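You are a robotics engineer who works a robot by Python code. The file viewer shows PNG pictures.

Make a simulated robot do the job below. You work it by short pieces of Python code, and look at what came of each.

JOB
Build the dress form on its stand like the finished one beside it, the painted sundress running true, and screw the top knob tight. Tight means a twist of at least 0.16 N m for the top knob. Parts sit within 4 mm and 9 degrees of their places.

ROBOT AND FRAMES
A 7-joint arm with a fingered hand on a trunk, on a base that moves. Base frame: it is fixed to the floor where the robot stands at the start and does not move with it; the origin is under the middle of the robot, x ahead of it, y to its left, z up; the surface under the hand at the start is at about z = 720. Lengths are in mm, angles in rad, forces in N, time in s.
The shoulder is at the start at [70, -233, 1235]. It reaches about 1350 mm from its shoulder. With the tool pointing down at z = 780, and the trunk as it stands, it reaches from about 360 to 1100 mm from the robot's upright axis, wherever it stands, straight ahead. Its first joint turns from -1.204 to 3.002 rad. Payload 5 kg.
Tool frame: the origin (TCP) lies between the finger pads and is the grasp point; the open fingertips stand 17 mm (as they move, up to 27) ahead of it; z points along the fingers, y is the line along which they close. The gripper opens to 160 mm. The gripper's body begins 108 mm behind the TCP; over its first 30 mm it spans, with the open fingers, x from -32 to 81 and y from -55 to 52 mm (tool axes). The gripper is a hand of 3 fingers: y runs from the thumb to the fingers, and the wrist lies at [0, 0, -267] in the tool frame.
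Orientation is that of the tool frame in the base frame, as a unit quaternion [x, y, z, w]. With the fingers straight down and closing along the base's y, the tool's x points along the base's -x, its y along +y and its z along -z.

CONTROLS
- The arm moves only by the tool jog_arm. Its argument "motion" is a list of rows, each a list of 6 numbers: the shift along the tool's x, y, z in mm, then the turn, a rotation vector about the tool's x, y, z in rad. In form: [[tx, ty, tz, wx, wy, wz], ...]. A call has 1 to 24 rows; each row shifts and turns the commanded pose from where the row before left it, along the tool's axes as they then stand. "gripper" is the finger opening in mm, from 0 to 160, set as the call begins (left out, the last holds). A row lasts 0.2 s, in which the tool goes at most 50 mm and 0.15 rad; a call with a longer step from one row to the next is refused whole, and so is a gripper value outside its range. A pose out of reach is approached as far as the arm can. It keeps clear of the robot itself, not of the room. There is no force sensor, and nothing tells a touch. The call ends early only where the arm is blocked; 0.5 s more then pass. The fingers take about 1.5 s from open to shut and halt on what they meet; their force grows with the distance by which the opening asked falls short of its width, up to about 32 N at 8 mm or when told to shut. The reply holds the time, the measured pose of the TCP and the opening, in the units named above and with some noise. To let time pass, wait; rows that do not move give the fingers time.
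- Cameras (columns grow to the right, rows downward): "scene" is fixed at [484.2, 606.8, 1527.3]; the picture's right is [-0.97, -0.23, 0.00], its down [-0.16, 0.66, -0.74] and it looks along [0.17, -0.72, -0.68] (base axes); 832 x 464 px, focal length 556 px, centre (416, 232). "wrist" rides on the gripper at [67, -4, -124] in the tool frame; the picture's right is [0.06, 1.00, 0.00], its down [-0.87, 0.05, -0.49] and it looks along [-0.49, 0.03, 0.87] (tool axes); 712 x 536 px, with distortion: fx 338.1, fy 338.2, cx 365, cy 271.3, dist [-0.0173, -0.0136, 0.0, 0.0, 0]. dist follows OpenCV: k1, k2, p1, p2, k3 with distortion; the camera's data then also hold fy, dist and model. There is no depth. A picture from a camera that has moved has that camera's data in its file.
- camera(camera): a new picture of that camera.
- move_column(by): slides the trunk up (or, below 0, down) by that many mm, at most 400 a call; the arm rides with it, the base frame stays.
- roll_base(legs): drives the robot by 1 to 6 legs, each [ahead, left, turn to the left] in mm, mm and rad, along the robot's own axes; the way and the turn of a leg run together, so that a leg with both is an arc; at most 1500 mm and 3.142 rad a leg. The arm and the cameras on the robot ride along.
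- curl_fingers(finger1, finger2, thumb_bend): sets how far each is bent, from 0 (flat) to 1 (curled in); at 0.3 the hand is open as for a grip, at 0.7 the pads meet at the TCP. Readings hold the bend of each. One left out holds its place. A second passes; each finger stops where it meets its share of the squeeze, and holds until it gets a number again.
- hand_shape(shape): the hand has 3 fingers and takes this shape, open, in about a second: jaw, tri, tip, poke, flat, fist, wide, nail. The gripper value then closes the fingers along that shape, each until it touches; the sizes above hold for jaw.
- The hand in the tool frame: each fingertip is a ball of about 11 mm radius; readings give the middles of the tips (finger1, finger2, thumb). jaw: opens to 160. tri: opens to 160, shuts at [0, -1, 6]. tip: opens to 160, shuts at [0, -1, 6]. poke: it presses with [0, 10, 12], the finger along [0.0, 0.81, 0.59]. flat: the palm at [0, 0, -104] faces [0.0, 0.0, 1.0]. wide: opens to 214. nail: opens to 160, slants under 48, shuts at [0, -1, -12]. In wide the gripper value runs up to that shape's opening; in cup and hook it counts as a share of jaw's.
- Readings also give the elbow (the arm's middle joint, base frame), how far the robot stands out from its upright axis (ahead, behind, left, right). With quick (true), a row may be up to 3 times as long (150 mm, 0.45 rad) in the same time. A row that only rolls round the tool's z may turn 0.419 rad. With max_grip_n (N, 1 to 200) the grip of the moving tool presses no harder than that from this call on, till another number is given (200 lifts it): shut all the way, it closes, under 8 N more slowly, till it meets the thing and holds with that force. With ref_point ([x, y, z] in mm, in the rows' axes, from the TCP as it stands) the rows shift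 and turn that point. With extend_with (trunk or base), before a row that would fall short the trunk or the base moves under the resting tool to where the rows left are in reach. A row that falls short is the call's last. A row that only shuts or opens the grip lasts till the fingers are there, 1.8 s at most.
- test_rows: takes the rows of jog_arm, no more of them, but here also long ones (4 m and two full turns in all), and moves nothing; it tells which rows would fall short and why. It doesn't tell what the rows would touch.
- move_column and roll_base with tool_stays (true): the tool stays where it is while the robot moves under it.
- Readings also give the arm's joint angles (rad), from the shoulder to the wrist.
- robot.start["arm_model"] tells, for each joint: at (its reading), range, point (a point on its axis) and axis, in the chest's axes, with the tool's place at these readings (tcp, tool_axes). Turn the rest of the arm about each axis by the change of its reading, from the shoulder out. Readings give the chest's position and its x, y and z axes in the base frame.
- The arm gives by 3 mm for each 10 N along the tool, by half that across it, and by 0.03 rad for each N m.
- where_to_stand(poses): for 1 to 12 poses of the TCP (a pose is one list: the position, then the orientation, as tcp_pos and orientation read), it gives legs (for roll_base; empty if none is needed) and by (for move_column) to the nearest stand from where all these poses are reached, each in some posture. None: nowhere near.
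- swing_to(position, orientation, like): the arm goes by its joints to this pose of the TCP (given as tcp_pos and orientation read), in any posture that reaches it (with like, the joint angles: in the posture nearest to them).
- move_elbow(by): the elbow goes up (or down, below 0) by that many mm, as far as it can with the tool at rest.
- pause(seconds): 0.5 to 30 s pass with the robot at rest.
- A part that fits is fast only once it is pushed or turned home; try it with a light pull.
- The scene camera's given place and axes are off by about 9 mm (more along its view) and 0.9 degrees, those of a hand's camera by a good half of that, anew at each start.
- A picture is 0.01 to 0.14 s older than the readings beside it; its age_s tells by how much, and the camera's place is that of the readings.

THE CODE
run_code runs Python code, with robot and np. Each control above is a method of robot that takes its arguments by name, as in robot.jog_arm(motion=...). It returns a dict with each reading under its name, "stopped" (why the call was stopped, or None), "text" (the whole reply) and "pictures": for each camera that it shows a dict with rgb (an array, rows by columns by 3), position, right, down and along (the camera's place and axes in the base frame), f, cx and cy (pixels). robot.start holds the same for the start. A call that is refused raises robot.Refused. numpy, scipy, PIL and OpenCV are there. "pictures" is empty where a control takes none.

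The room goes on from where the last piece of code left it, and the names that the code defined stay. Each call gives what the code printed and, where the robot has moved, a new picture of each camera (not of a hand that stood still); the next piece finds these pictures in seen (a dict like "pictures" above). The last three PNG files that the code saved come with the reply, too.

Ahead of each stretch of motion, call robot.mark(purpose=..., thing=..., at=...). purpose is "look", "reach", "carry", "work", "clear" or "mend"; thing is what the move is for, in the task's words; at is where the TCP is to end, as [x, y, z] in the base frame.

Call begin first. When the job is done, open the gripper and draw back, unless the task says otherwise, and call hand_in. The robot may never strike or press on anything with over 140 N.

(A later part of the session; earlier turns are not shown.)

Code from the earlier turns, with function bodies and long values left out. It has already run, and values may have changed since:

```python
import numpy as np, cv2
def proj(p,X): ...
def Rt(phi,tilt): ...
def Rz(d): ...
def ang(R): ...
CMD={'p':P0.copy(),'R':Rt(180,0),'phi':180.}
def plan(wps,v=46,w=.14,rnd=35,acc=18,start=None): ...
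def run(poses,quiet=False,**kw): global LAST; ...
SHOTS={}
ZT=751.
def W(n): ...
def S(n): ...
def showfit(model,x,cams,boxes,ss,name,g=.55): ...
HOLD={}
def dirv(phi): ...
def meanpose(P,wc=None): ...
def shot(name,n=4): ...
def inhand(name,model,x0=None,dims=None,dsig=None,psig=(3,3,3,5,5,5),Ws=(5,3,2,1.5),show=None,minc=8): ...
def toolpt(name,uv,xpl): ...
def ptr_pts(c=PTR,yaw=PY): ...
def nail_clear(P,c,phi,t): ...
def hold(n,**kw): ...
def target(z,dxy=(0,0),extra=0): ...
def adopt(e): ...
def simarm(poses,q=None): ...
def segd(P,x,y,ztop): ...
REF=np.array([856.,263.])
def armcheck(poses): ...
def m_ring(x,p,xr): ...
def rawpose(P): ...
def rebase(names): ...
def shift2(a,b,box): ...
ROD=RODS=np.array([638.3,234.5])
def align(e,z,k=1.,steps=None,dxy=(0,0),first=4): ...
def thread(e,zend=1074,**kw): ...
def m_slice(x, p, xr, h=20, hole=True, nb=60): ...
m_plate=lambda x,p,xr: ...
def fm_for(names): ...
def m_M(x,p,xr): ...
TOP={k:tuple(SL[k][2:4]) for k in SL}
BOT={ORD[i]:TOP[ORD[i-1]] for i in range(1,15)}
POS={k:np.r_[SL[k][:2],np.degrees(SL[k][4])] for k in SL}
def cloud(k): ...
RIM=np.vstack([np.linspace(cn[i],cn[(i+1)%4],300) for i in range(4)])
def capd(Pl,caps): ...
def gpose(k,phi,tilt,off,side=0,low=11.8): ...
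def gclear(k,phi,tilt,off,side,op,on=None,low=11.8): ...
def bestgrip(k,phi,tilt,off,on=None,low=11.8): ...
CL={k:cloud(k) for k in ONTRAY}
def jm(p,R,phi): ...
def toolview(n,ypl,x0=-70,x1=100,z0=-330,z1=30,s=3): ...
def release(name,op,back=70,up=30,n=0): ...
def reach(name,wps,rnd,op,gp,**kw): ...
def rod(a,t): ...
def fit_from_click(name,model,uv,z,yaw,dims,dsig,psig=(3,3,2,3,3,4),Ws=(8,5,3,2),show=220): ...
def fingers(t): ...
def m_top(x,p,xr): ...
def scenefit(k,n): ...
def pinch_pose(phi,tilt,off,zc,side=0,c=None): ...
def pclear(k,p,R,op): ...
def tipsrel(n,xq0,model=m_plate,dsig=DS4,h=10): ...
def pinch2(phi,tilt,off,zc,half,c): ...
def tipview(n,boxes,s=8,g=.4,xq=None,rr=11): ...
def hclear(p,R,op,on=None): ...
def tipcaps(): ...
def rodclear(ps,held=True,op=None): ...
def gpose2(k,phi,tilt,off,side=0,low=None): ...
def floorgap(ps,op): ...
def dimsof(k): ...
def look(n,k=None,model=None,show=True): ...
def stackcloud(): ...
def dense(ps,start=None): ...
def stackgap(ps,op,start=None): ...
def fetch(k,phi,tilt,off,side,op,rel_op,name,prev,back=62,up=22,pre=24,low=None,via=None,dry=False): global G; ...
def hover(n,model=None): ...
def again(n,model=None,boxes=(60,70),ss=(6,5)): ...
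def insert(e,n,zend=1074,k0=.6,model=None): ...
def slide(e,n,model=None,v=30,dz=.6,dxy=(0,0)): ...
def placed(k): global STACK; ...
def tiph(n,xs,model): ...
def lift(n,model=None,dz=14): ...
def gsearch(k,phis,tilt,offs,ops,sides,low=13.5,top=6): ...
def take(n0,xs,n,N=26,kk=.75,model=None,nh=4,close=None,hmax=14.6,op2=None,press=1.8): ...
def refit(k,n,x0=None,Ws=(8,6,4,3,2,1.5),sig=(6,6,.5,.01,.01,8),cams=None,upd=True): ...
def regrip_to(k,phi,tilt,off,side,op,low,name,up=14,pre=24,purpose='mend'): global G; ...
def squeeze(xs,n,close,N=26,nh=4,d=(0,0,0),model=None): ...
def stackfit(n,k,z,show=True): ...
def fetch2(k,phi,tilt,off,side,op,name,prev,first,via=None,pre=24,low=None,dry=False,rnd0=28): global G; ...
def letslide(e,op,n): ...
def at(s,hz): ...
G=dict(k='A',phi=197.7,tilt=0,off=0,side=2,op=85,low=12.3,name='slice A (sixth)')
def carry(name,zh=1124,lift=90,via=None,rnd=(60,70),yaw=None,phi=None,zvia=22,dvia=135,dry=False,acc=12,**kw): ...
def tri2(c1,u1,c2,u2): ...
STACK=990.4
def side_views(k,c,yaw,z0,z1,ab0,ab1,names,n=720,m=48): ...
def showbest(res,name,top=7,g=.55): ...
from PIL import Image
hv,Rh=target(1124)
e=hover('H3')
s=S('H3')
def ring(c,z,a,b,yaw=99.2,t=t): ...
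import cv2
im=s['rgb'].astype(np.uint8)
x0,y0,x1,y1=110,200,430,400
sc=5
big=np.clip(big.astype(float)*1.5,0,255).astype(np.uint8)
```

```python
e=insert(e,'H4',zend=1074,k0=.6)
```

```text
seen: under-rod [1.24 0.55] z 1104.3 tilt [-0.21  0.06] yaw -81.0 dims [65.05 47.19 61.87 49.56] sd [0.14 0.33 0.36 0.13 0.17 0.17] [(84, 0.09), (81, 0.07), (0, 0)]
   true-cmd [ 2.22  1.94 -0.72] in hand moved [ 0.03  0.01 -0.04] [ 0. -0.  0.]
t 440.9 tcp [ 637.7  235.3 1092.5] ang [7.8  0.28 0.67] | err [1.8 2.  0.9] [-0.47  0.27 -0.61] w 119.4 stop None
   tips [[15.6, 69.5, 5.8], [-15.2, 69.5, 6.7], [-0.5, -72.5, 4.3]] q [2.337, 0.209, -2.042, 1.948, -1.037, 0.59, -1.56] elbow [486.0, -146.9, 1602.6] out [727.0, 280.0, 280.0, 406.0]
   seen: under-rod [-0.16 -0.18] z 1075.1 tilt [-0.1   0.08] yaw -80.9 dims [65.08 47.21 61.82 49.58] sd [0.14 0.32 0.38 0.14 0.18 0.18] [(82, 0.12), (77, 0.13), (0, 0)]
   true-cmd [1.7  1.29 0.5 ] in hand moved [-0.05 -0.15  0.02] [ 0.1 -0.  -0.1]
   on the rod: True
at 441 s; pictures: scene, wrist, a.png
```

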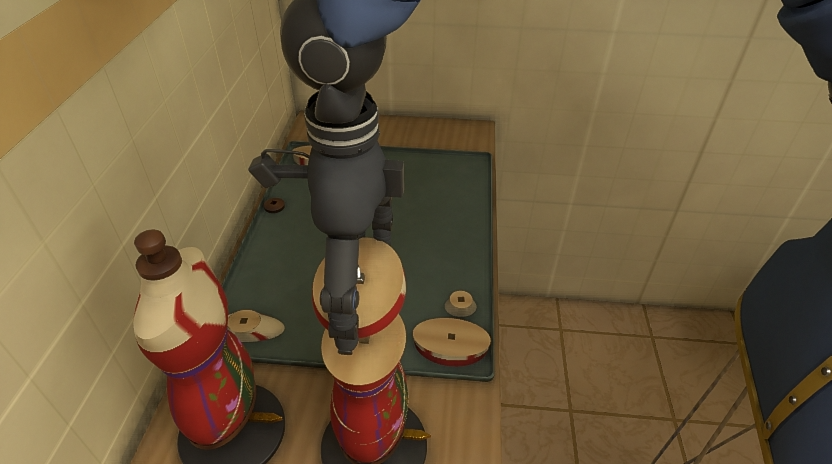

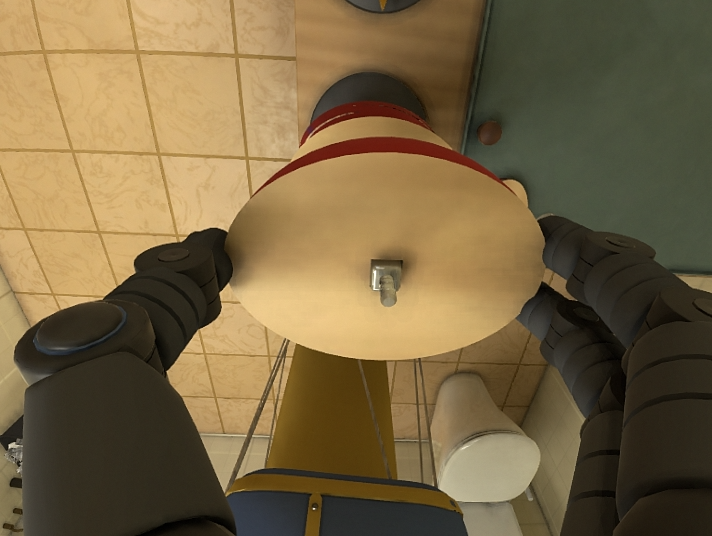

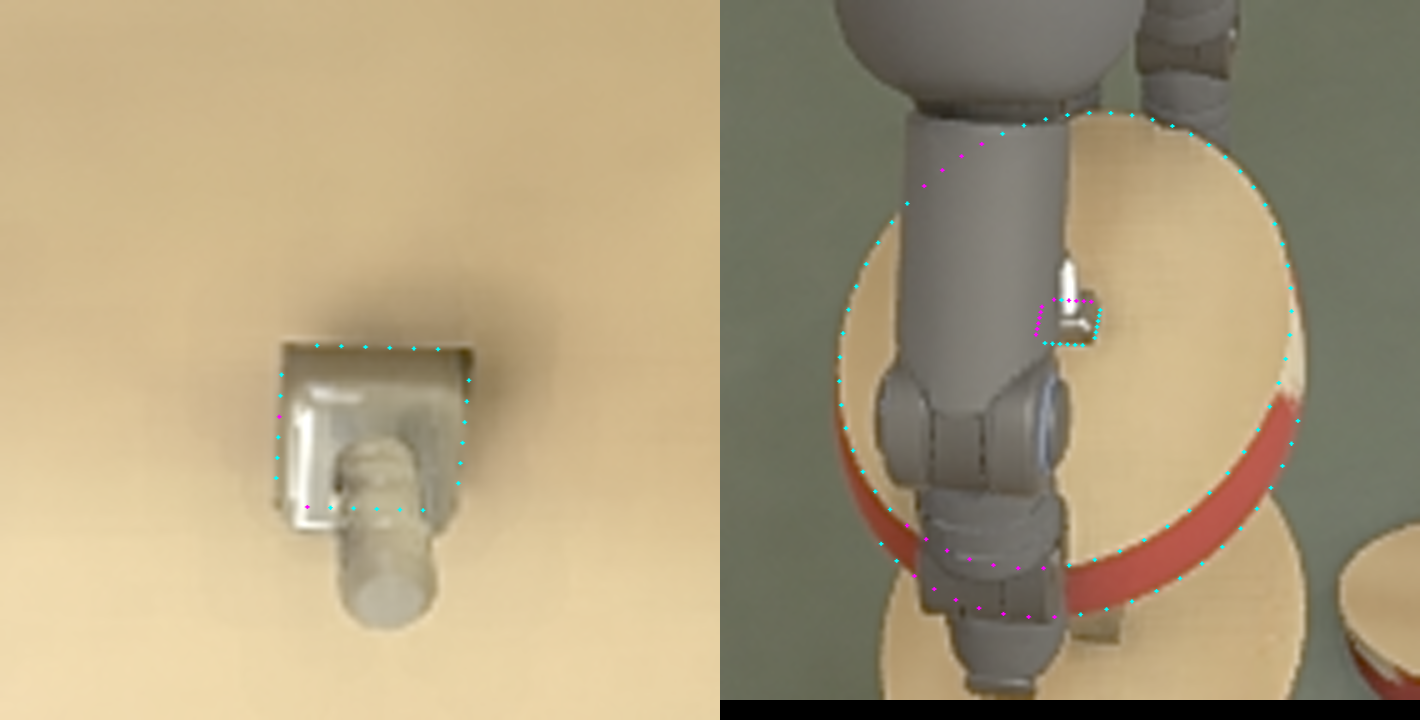

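```python
if e['on']:
    xt=letslide(e,142,'H5')
    if abs(xt[2]-(STACK+20))<2: placed('H')
    print(STACK)
for phi in (275.0,455.0):
    for op in (140,143,146):
        for side in (-2,0,2):
            gp,gR=gpose2('E',phi,0,0,side,10.5); print(phi,op,side,hclear(gp,gR,op+2))
```

```text
t 443.8 tcp [ 638.5  235.8 1015.6] ang [7.8  0.28 0.67] | err [ 2.6  2.5 -0.9] [-0.47  0.27 -0.61] w 141.4 stop None
   tips [[15.0, 83.0, 6.8], [-14.3, 82.5, 6.9], [0.2, -83.0, 4.2]] q [2.244, 0.19, -2.08, 1.977, -0.995, 0.469, -1.527] elbow [513.3, -136.4, 1563.6] out [727.0, 280.0, 280.0, 399.0]
   top of H [ 637.75  234.59 1011.17    0.01   -0.5   101.18] 156 0.2
1010.4
275.0 140 -2 {'rim': -4.3, 'E': 4.7, 'knob': 29.9}
275.0 140 0 {'rim': -2.5, 'E': 2.7, 'knob': 31.3}
275.0 140 2 {'rim': -0.6, 'E': 0.7, 'knob': 32.7}
275.0 143 -2 {'rim': -3.0, 'E': 6.0, 'knob': 29.1}
275.0 143 0 {'rim': -1.1, 'E': 4.1, 'knob': 30.5}
275.0 143 2 {'rim': 0.8, 'E': 2.1, 'knob': 31.9}
275.0 146 -2 {'rim': -1.6, 'E': 7.4, 'knob': 28.3}
275.0 146 0 {'rim': 0.3, 'E': 5.4, 'knob': 29.6}
275.0 146 2 {'rim': 2.2, 'E': 3.4, 'knob': 31.0}
455.0 140 -2 {'rim': 0.0, 'E': 4.7, 'knob': 21.5}
455.0 140 0 {'rim': -1.8, 'E': 2.7, 'knob': 19.9}
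455.0 140 2 {'rim': -3.6, 'E': 0.7, 'knob': 18.3}
455.0 143 -2 {'rim': 1.4, 'E': 6.0, 'knob': 20.8}
455.0 143 0 {'rim': -0.4, 'E': 4.1, 'knob': 19.2}
455.0 143 2 {'rim': -2.3, 'E': 2.1, 'knob': 17.6}
455.0 146 -2 {'rim': 2.9, 'E': 7.4, 'knob': 20.1}
455.0 146 0 {'rim': 1.0, 'E': 5.4, 'knob': 18.5}
455.0 146 2 {'rim': -0.9, 'E': 3.4, 'knob': 17.0}
at 444 s; pictures: scene, wrist, a.png
```

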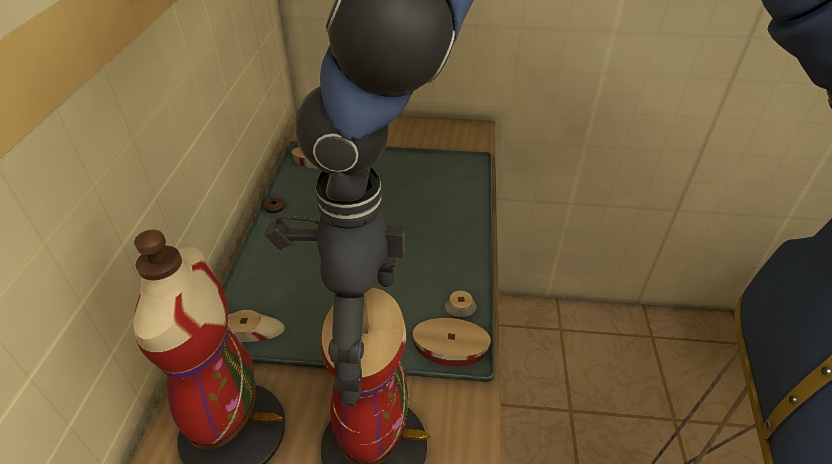

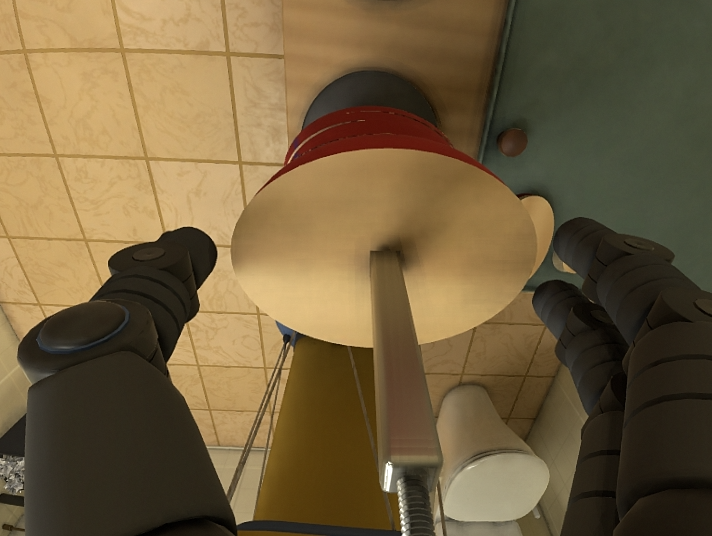

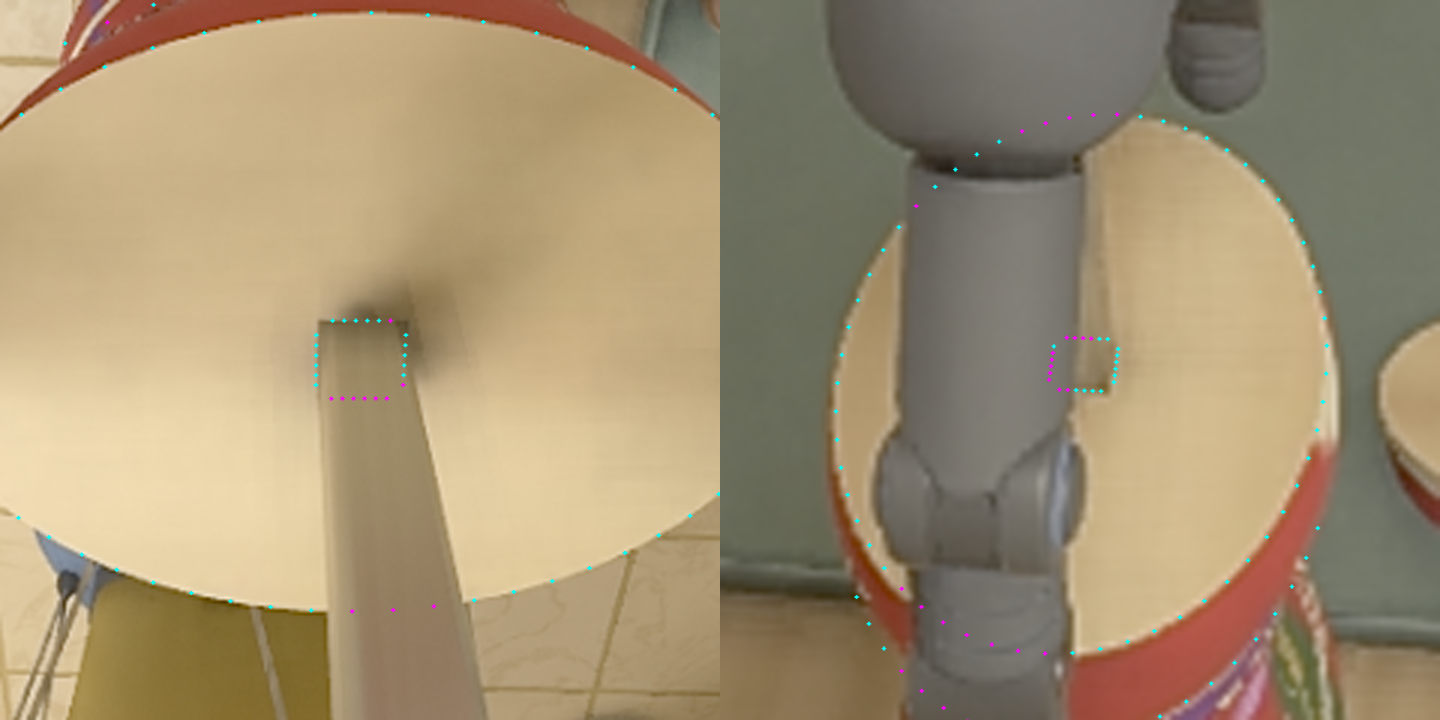

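```python
m=(abs(RIM[:,1]-17)<6)&(RIM[:,0]<560); print(np.unique(RIM[m].round(1),axis=0)[:30])
m=(abs(RIM[:,1]+445)<6)&(RIM[:,0]>900); print(np.unique(RIM[m].round(1),axis=0)[:30])
s=S('H5'); im=s['rgb'].astype(np.uint8); x0,y0,x1,y1=400,280,520,390; sc=9
big=cv2.resize(im[y0:y1,x0:x1],None,fx=sc,fy=sc,interpolation=cv2.INTER_CUBIC); big=np.clip(big.astype(float)*1.6,0,255).astype(np.uint8)
for u,v in proj(s,RIM): 
    cv2.circle(big,(int((u-x0+.5)*sc),int((v-y0+.5)*sc)),1,(0,255,255),-1)
Image.fromarray(big).save('a.png')
```

```text
[[486.9  21.6 732. ]
 [487.2  19.5 732. ]
 [487.6  17.3 732. ]
 [487.9  15.1 732. ]
 [488.2  13.  732. ]]
[[1068.2 -440.7  732. ]
 [1068.5 -442.8  732. ]
 [1068.8 -445.   732. ]
 [1069.1 -447.2  732. ]
 [1069.4 -449.3  732. ]]
at 444 s; pictures: a.png
```

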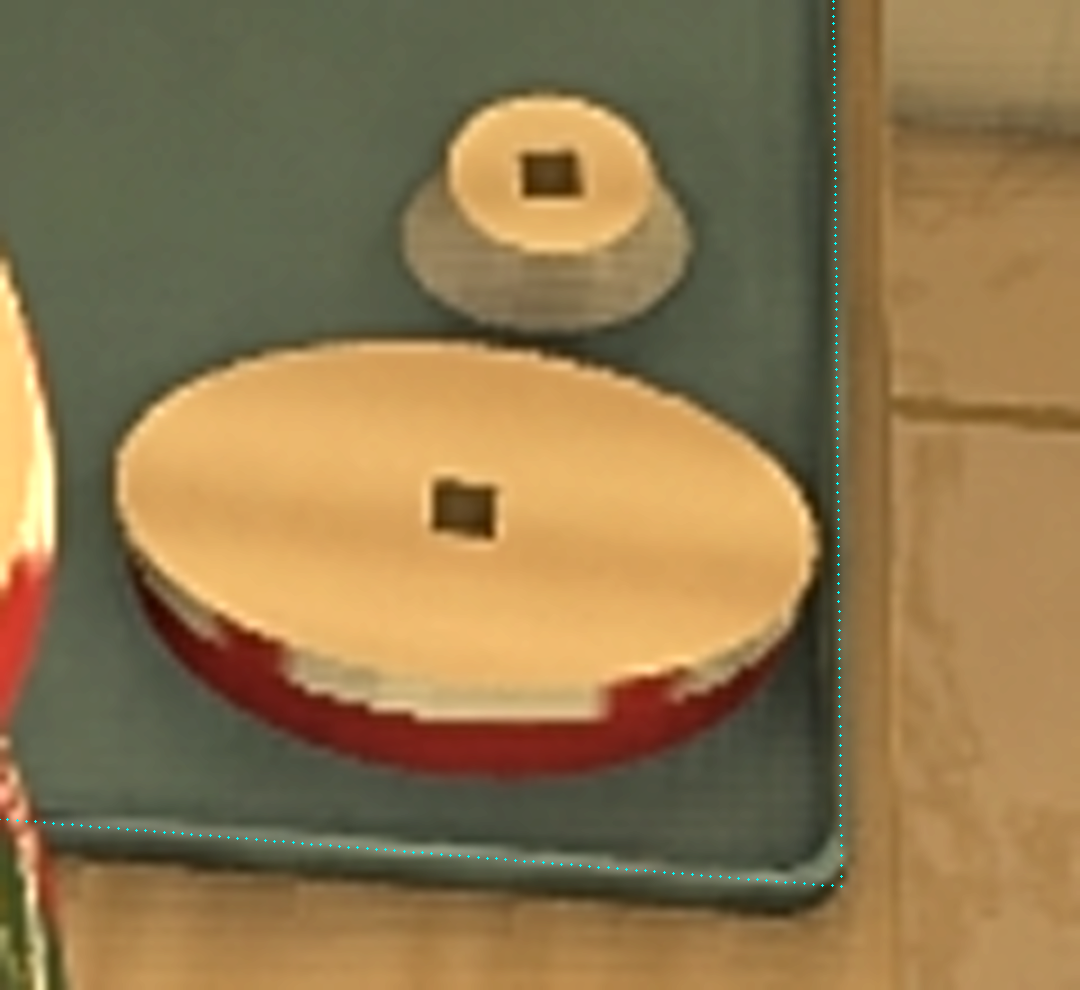

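```python
first=(CMD['p']+dirv(189)*95+[0,0,26],Rt(362,0),362)
via=[(np.array([540,110,960.]),Rt(322,0),322)]
r=fetch2('E',275.0,0,0,-6,146,'slice E of the dress form','H',first,via=via,low=21,pre=16,dry=True,rnd0=40)
```

```text
grip gaps {'E': 3.5, 'rim': 3.9, 'knob': 27.3}
   wrist/forearm axis to rod [173. 199.] to finished form 252 joint margin 0.2 last q [ 1.91  0.54 -2.29  2.23 -0.97 -0.08 -0.09]
   rows 16 gaps to rod [[(40.5, 6.5), (5.1, 0.0)], [(41.8, 6.5), (5.1, 0.0)]] to tray things (11.2, 'E', 15) to stack -1
   every row is in reach
NOT RUN
at 444 s; pictures: scene, wrist
```

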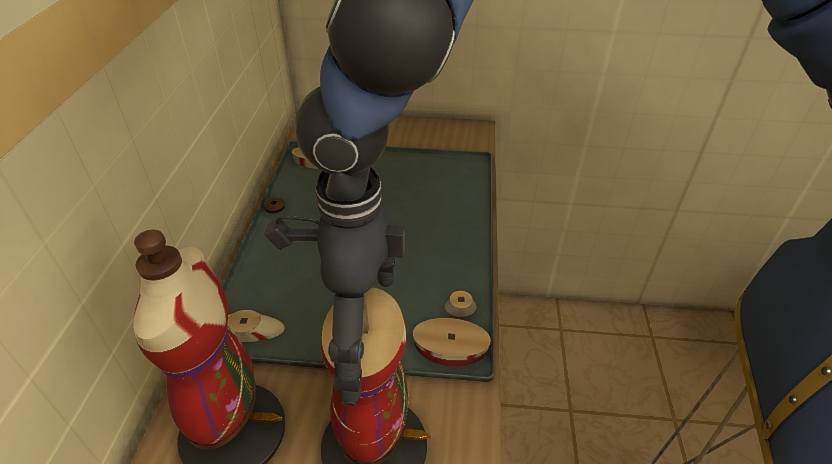

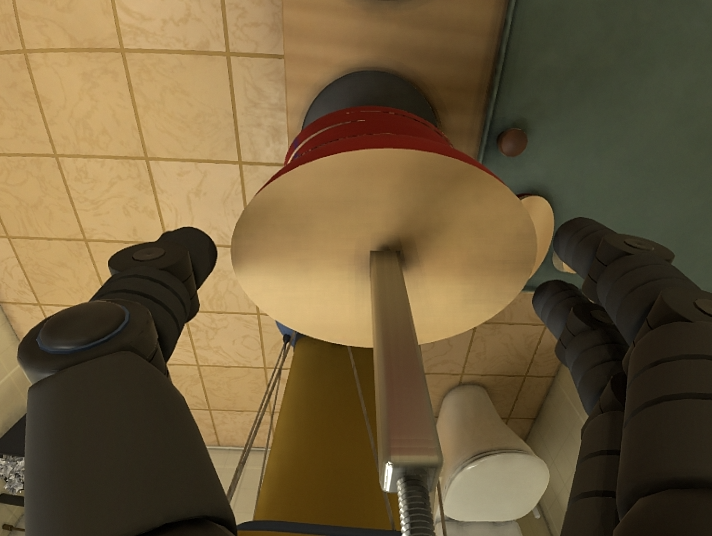

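```python
first=(CMD['p']+dirv(189)*105+[0,0,30],Rt(366,0),366)
via=[(np.array([528,70,975.]),Rt(320,0),320)]
r=fetch2('E',275.0,0,0,-6,146,'slice E of the dress form','H',first,via=via,low=21,pre=16,dry=True,rnd0=40)
gp,gR=gpose2('E',275,0,0,-6,21); d=first[0][:2]-gp[:2]; d/=np.linalg.norm(d); dph=275-CMD['phi']
wps=[first]+via+[(gp+np.r_[d*40,56],Rt(275-dph*.06,0),275-dph*.06),(gp+[0,0,16],gR,275)]
ps=plan(wps,rnd=[40,70,35],acc=14); print(stackgap(ps,146))
```

```text
grip gaps {'E': 3.5, 'rim': 3.9, 'knob': 27.3}
   wrist/forearm axis to rod [173. 204.] to finished form 252 joint margin 0.15 last q [ 1.91  0.53 -2.29  2.23 -0.97 -0.08 -0.09]
   rows 17 gaps to rod [[(59.8, 6.5), (5.2, 0.0)], [(59.4, 0.0), (5.2, 0.0)]] to tray things (11.2, 'E', 16) to stack 7
   every row is in reach
NOT RUN
[7, 7, 8, 9, 10, 12, 14, 17, 23, 30, 37, 44, 49, 52, 54, 57, 53, 48, 44, 40, 37, 33, 30, 28, 25, 24, 22, 21, 21, 21, 23, 24, 26, 28, 30, 34, 36, 38, 42, 45, 48, 50, 53, 53, 51, 50, 50, 50, 50, 51, 53, 53, 55, 56, 58, 61, 67, 73, 80]
at 444 s; pictures: scene, wrist
```

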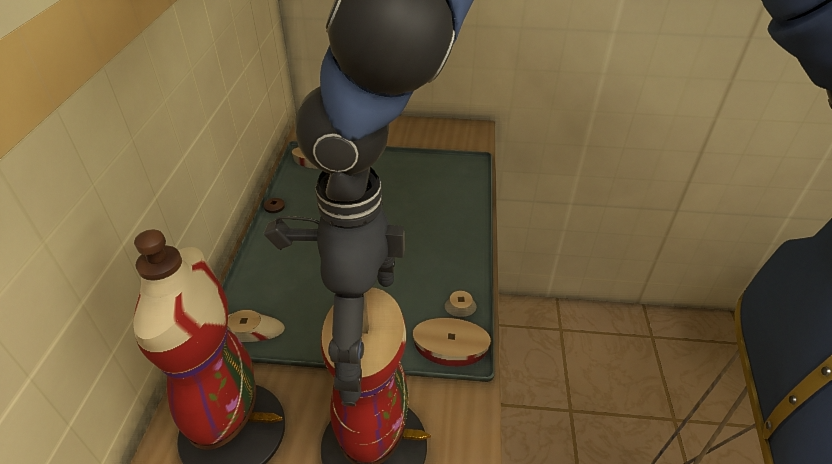

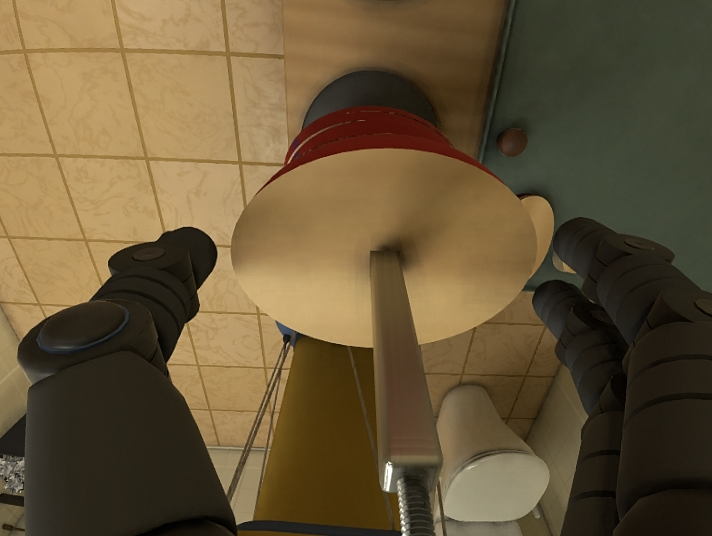

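```python
via=[(np.array([530,62,1000.]),Rt(320,0),320)]
r=fetch2('E',275.0,0,0,-6,146,'slice E of the dress form','H',first,via=via,low=21,pre=16,rnd0=40)
xs=look('E0')
w=W('E0'); im=w['rgb'].astype(np.uint8); big=cv2.resize(im,None,fx=2,fy=2,interpolation=cv2.INTER_CUBIC); big=np.clip(big.astype(float)*1.5,0,255).astype(np.uint8)
mm=np.linalg.norm(RIM[:,:2]-CMD['p'][:2],axis=1)<150
for u,v in proj(w,RIM[mm]): cv2.circle(big,(int((u+.5)*2),int((v+.5)*2)),1,(0,255,255),-1)
Image.fromarray(big).save('b.png')
```

```text
grip gaps {'E': 3.5, 'rim': 3.9, 'knob': 27.3}
   wrist/forearm axis to rod [173. 204.] to finished form 252 joint margin 0.15 last q [ 1.91  0.54 -2.29  2.23 -0.97 -0.08 -0.09]
   rows 17 gaps to rod [[(60.2, 6.2), (5.2, 0.0)], [(59.4, 0.0), (5.2, 0.0)]] to tray things (11.2, 'E', 16) to stack 7
   every row is in reach
t 448.1 tcp [568.5  23.4 768. ] ang [274.78  -0.31   0.34] | err [1.6 0.5 0.4] [-0.34  0.31 -0.22] w 146.1 stop None
   tips [[15.1, 83.9, 7.6], [-15.3, 83.2, 7.1], [-0.2, -86.3, 4.7]] q [1.836, 0.579, -2.173, 2.224, -1.084, -0.086, -0.098] elbow [543.6, -343.5, 1335.1] out [668.0, 280.0, 280.0, 615.0]
   seen [561.11  22.09 743.93   0.01  -0.12   5.28  67.63  40.01  64.86  47.07] shift [ 0.23 -0.27 -0.53] 97 0.09 pose-cmd [0.4  0.28 0.34]
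at 448 s; pictures: scene, wrist, a.png, b.png
```

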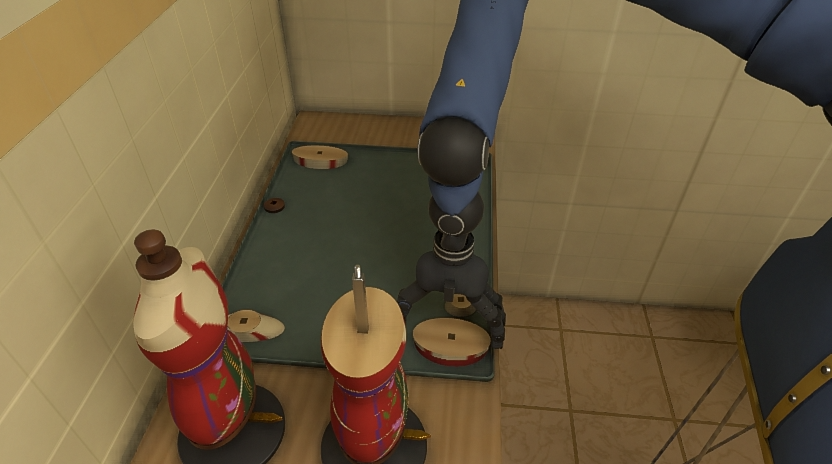

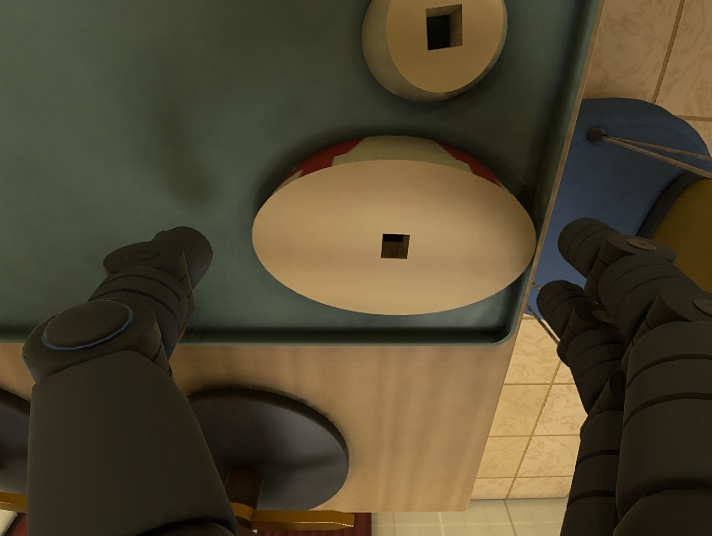

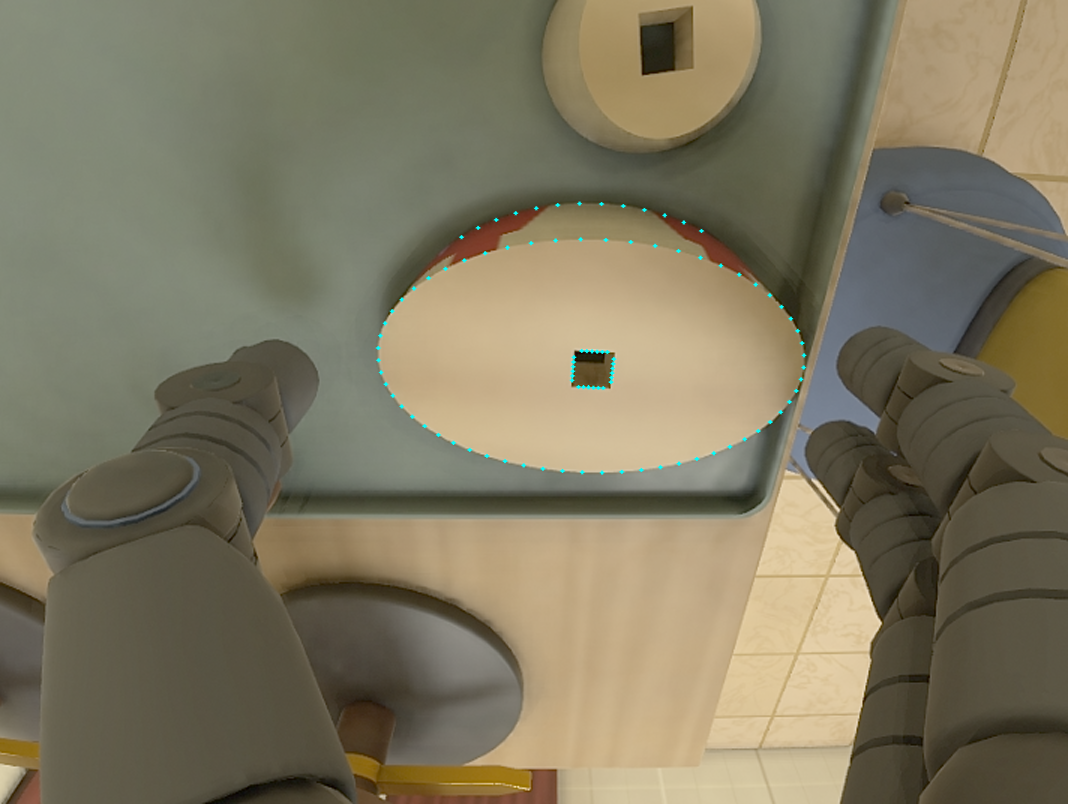

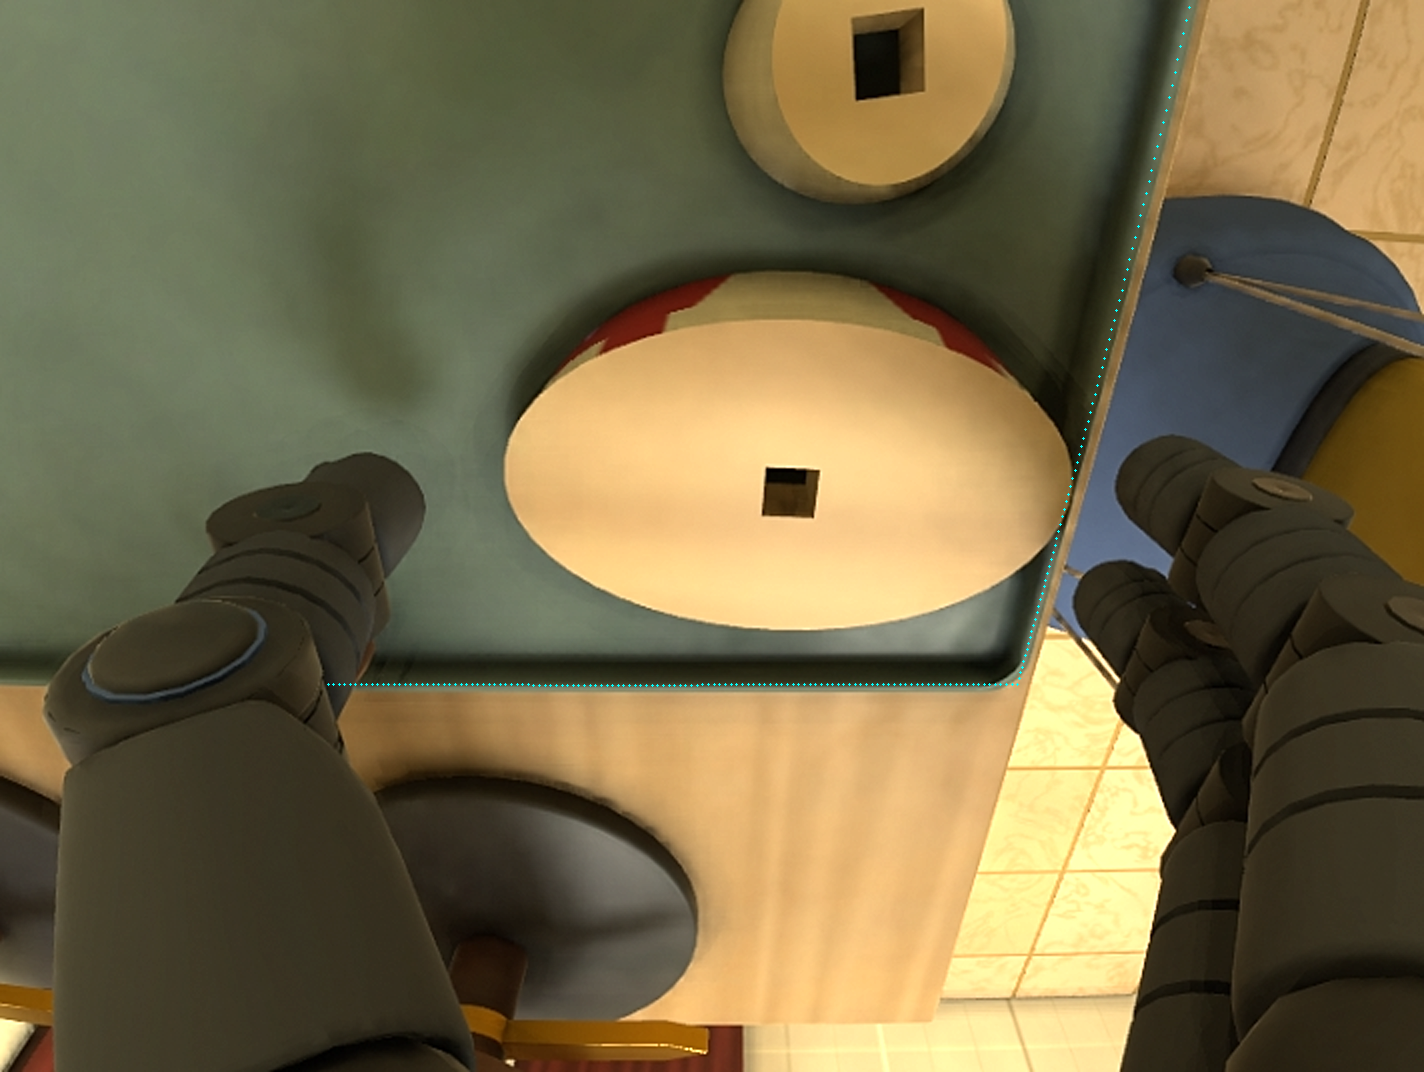

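```python
POS['E']=xs[[0,1,5]].copy(); CL['E']=cloud('E')
ep=meanpose(SHOTS['E0'][0])[0]-CMD['p']
gp,gR=gpose2('E',275.3,0,0,-6,22); gp=gp+[0,0,xs[2]-ZT]-ep*.8; u=dirv(5.3)
prof=[(0,11),(0,4),(2,0),(8,0),(15,0),(20,-1),(22.5,-5),(22.2,-9.5),(21.8,-11.3)]
robot.mark(purpose='reach',thing='slice E of the dress form',at=(gp+u*21.8-[0,0,11.3]).tolist())
r=run([(gp+u*a+[0,0,b],gR,275.3) for a,b in prof])
shot('E1',3)
xs=refit('E','E1',x0=POS['E']+np.r_[u[:2]*19,0],cams=[W('E1')],sig=(6,6,3,.3,.3,8))
xs,rel=tiph('E1p',xs,m_slice); print(hclear(*meanpose(SHOTS['E1'][0]),146))
showfit(m_slice,xs,[W('E1p')],[(0,0,712,536)],[1.5],'a.png')
```

```text
t 450.3 tcp [587.9  23.2 740.6] ang [274.78  -0.31   0.34] | err [-0.6 -1.2  0.1] [-0.34  0.31 -0.52] w 146.2 stop None
   tips [[15.1, 83.9, 7.6], [-15.3, 83.2, 7.1], [-0.2, -86.3, 4.7]] q [1.791, 0.569, -2.18, 2.154, -1.068, -0.103, -0.15] elbow [553.9, -336.4, 1318.0] out [690.0, 280.0, 280.0, 610.0]
E [580.24  24.19 744.24  -0.06  -0.1    6.51  67.6   40.06  64.9   47.08] moved [19.1  2.1  1.2] 92 0.11
   tips before closing [[-76.6, -13.4, 10.8], [-75.0, 16.6, 10.7], [94.0, -3.4, 10.8]] 92 0.1
{'E': 1.1, 'rim': 6.5, 'knob': 16.8}
at 450 s; pictures: scene, wrist, a.png
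```

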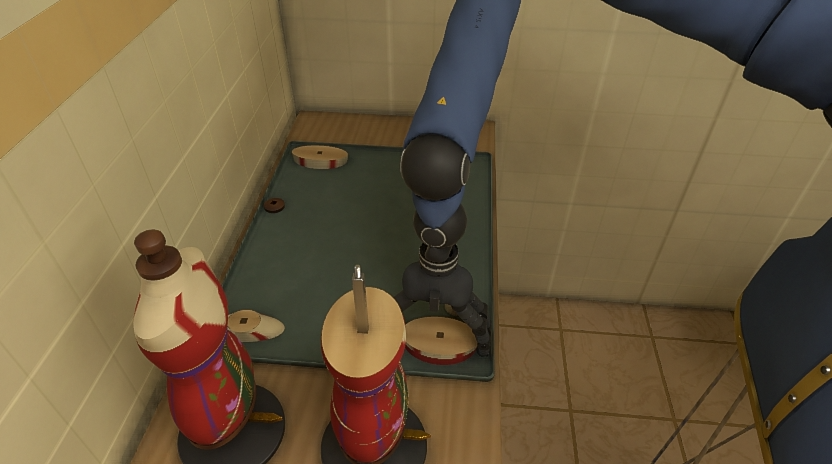

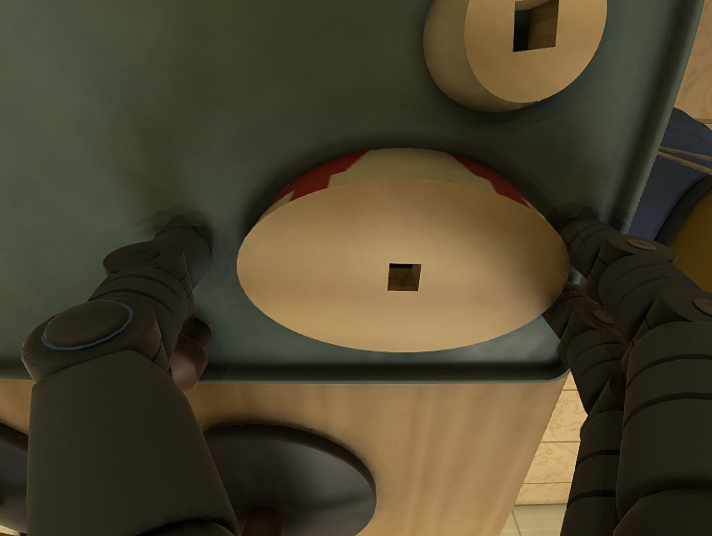

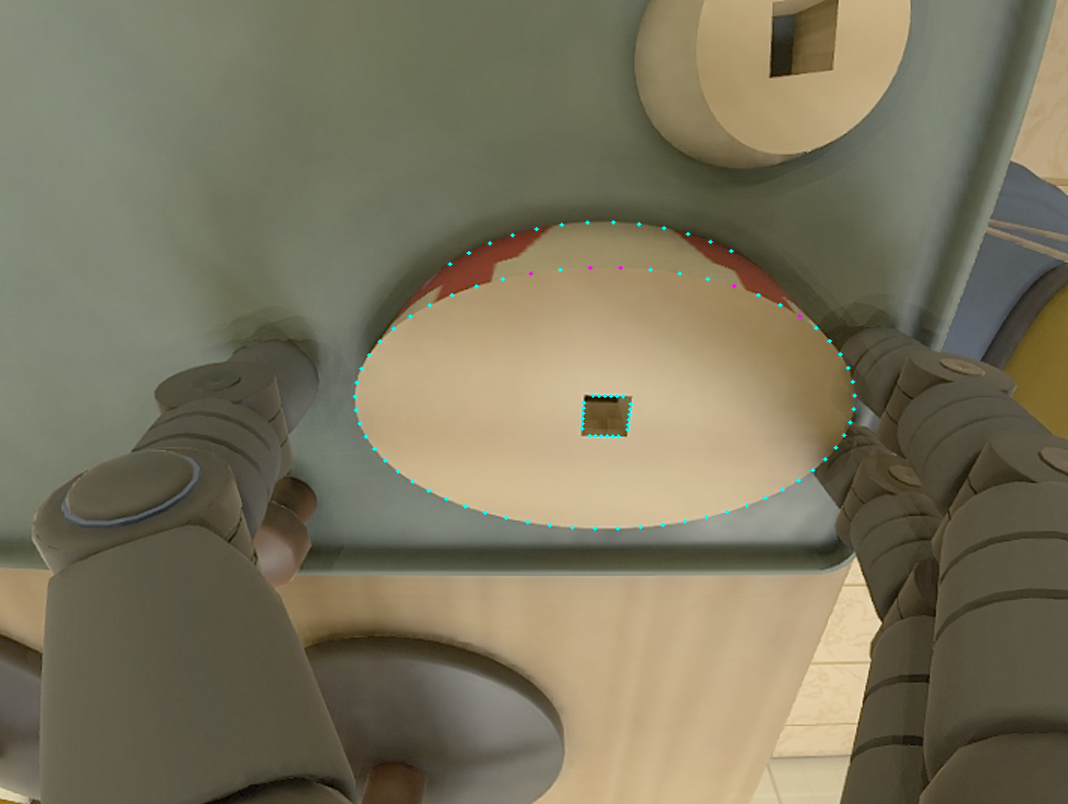

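```python
CMD_R=Rz(1.7)@CMD['R']; p1=CMD['p']+dirv(96)*1.0-[0,0,.6]
run([(p1,CMD_R,CMD['phi']+1.7)],quiet=True)
xs2=xs.copy(); xs2[:2]+=u[:2]*7
xh=squeeze(xs2,'E2',102,N=26,nh=3)
held=lift('E3',dz=12)
```

```text
t 452.4 tcp [588.   23.5 741. ] ang [276.16  -0.23   0.26] | err [-0.4 -1.9  1.1] [-0.26  0.23 -0.84] w 126.1 stop None
   tips [[15.0, 72.0, 6.6], [-15.4, 73.0, 7.2], [0.1, -73.3, 5.6]] q [1.791, 0.567, -2.178, 2.154, -1.068, -0.099, -0.176] elbow [554.1, -342.1, 1316.0] out [685.0, 280.0, 280.0, 609.0]
   in hand [-0.23  1.02 16.67] world tilt/yaw [ 0.3 -0.1  6.3]  n 88 med 0.11
E2 [586.77  24.81 744.24   0.36  -0.08   6.32] 88 0.11 tcp rel [ 1.14 -0.07 16.63] ang [270.03  -0.5    0.45] tips [[-70.9, -15.2, 10.7], [-71.9, 15.2, 9.9], [74.4, -0.2, 10.5]]
   wanted yaw 279.2 280.5
   in hand [-0.27  1.04 16.7 ] world tilt/yaw [ 0.3 -0.1  6.4] moved [-0.04  0.02  0.03] [-0. -0. -0.] n 83 med 0.1
   held: True w 126.1 top z 755.7
at 453 s; pictures: scene, wrist, a.png
```

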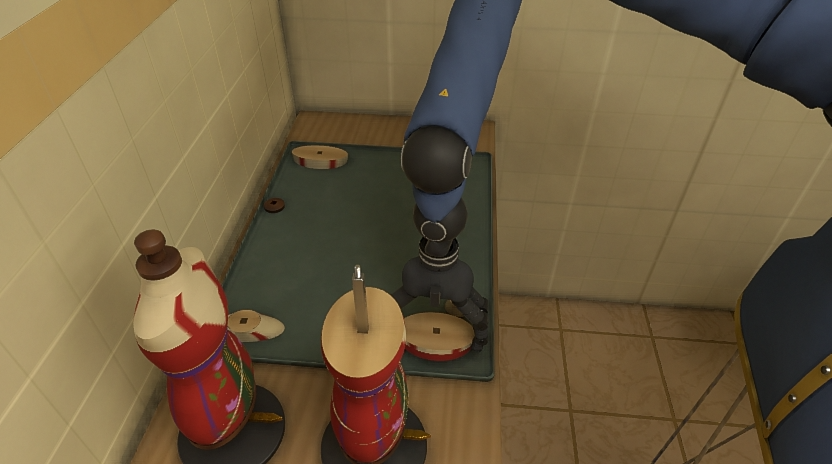

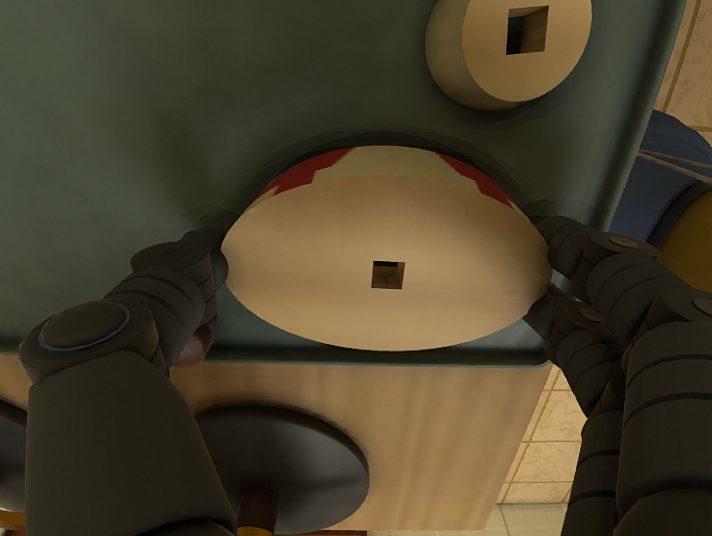

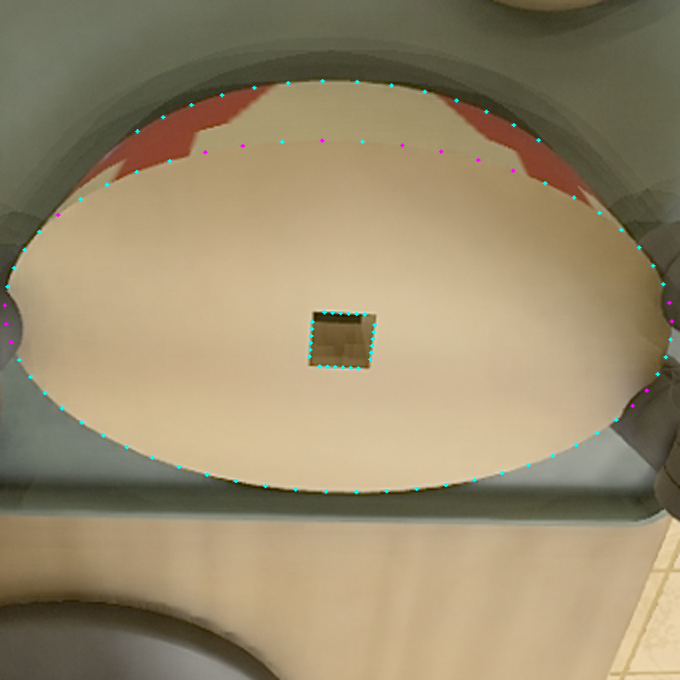

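```python
def carrygap(zh=1124,lift=40,via=None,rnd=(60,70),phi=None,zvia=18,dvia=135,acc=10,**kw):
    hv,Rh=target(zh); ph=CMD['phi']+((ang(Rh)[0]-CMD['phi']+180)%360-180) if phi is None else phi+((ang(Rh)[0]-phi+180)%360-180)
    d=CMD['p'][:2]-hv[:2]; d/=np.linalg.norm(d); f=.82
    ph2=CMD['phi']+(ph-CMD['phi'])*f; R2=Rz(ph2-ph)@Rh
    first=[(CMD['p']+[0,0,lift],CMD['R'],CMD['phi'])] if lift else []
    wps=first+(via or [])+[(hv+np.r_[d*dvia,zvia],R2,ph2),(hv+np.r_[d*22,zvia*.62],Rh,ph),(hv,Rh,ph)]
    rn=list(rnd[:1] if lift else [])+[80]*len(via or [])+list(rnd[1:])+[14]
    ps=plan(wps,rnd=rn,acc=acc,**kw); C=stackcloud(); Cr=C.copy(); Cr[:,:2]+=REF-ROD
    Cr=np.r_[Cr,np.concatenate([ring(REF,z,a,b) for z,a,b in ((1030,68,40),(1050,70,31),(1070,30,25),(1100,24,24),(1135,17,17))])]
    t=np.linspace(0,2*np.pi,24,endpoint=False); a,b=HOLD['ab']; P=np.r_[np.c_[a*np.cos(t),b*np.sin(t),0*t],np.c_[a*np.cos(t),b*np.sin(t),0*t+HOLD['h']]]@HOLD['R'].T+HOLD['loc']
    from scipy.spatial import cKDTree
    out=[]
    for CC in (C,Cr):
        T=cKDTree(CC); caps=tipcaps(); out.append((round(min(T.query(p_+P@R_.T)[0].min() for p_,R_ in dense(ps))),round(min(capd((CC-p_)@R_,caps).min() for p_,R_ in dense(ps)))))
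    print('   rows',len(ps),'part, fingers to stack',out[0],'to finished form',out[1]); return min(min(o) for o in out)
g=carrygap(dvia=145)
if g>18:
    r=carry(G['name'],lift=40,zvia=18,acc=10,dvia=145)
    if r is not None: e=hover('E4')
```

```text
rows 17 part, fingers to stack (57, 71) to finished form (150, 188)
   wrist/forearm axis to rod [200. 214.] to finished form 304 joint margin 0.1 last q [ 2.2   0.28 -1.78  1.89 -1.35  0.57  1.44]
17 every row is in reach
fingertips at the last pose, as now bent (base frame): [[614.0, 304.0, 1133.0], [644.0, 310.0, 1133.0], [651.0, 162.0, 1134.0]]
   gaps to rod (fingers, hand, part) [(27.6, 13.5), (55.8, 14.2), (10.0, 16.8)]
t 457.3 tcp [ 640.7  233.8 1140.6] ang [188.72  -0.47  -0.08] | err [ 2.3  0.5 -0.1] [-0.51 -0.09 -0.49] w 124.8 stop None
   tips [[15.0, 72.0, 6.6], [-15.6, 71.9, 6.7], [-0.5, -73.7, 5.0]] q [2.313, 0.25, -1.923, 1.897, -1.192, 0.634, 1.489] elbow [484.7, -165.6, 1592.7] out [698.0, 280.0, 280.0, 421.0]
   in hand [-0.45  0.65 16.37] world tilt/yaw [ -0.6  -0.1 -81.1] moved [-0.19 -0.39 -0.33] [ 0.3  0.1 -0.1] n 92 med 0.12
   seen: under-rod [3.4  0.47] z 1124.7 tilt [-0.64  0.02] yaw -81.2 dims [67.61 40.05 64.99 47.13] sd [0.16 0.38 0.38 0.14 0.24 0.14] [(91, 0.12), (51, 0.2), (0, 0)]
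   true-cmd [3.13 0.91 0.37] in hand moved [0.   0.   0.02] [0.  0.1 0. ]
at 457 s; pictures: scene, wrist, a.png
```

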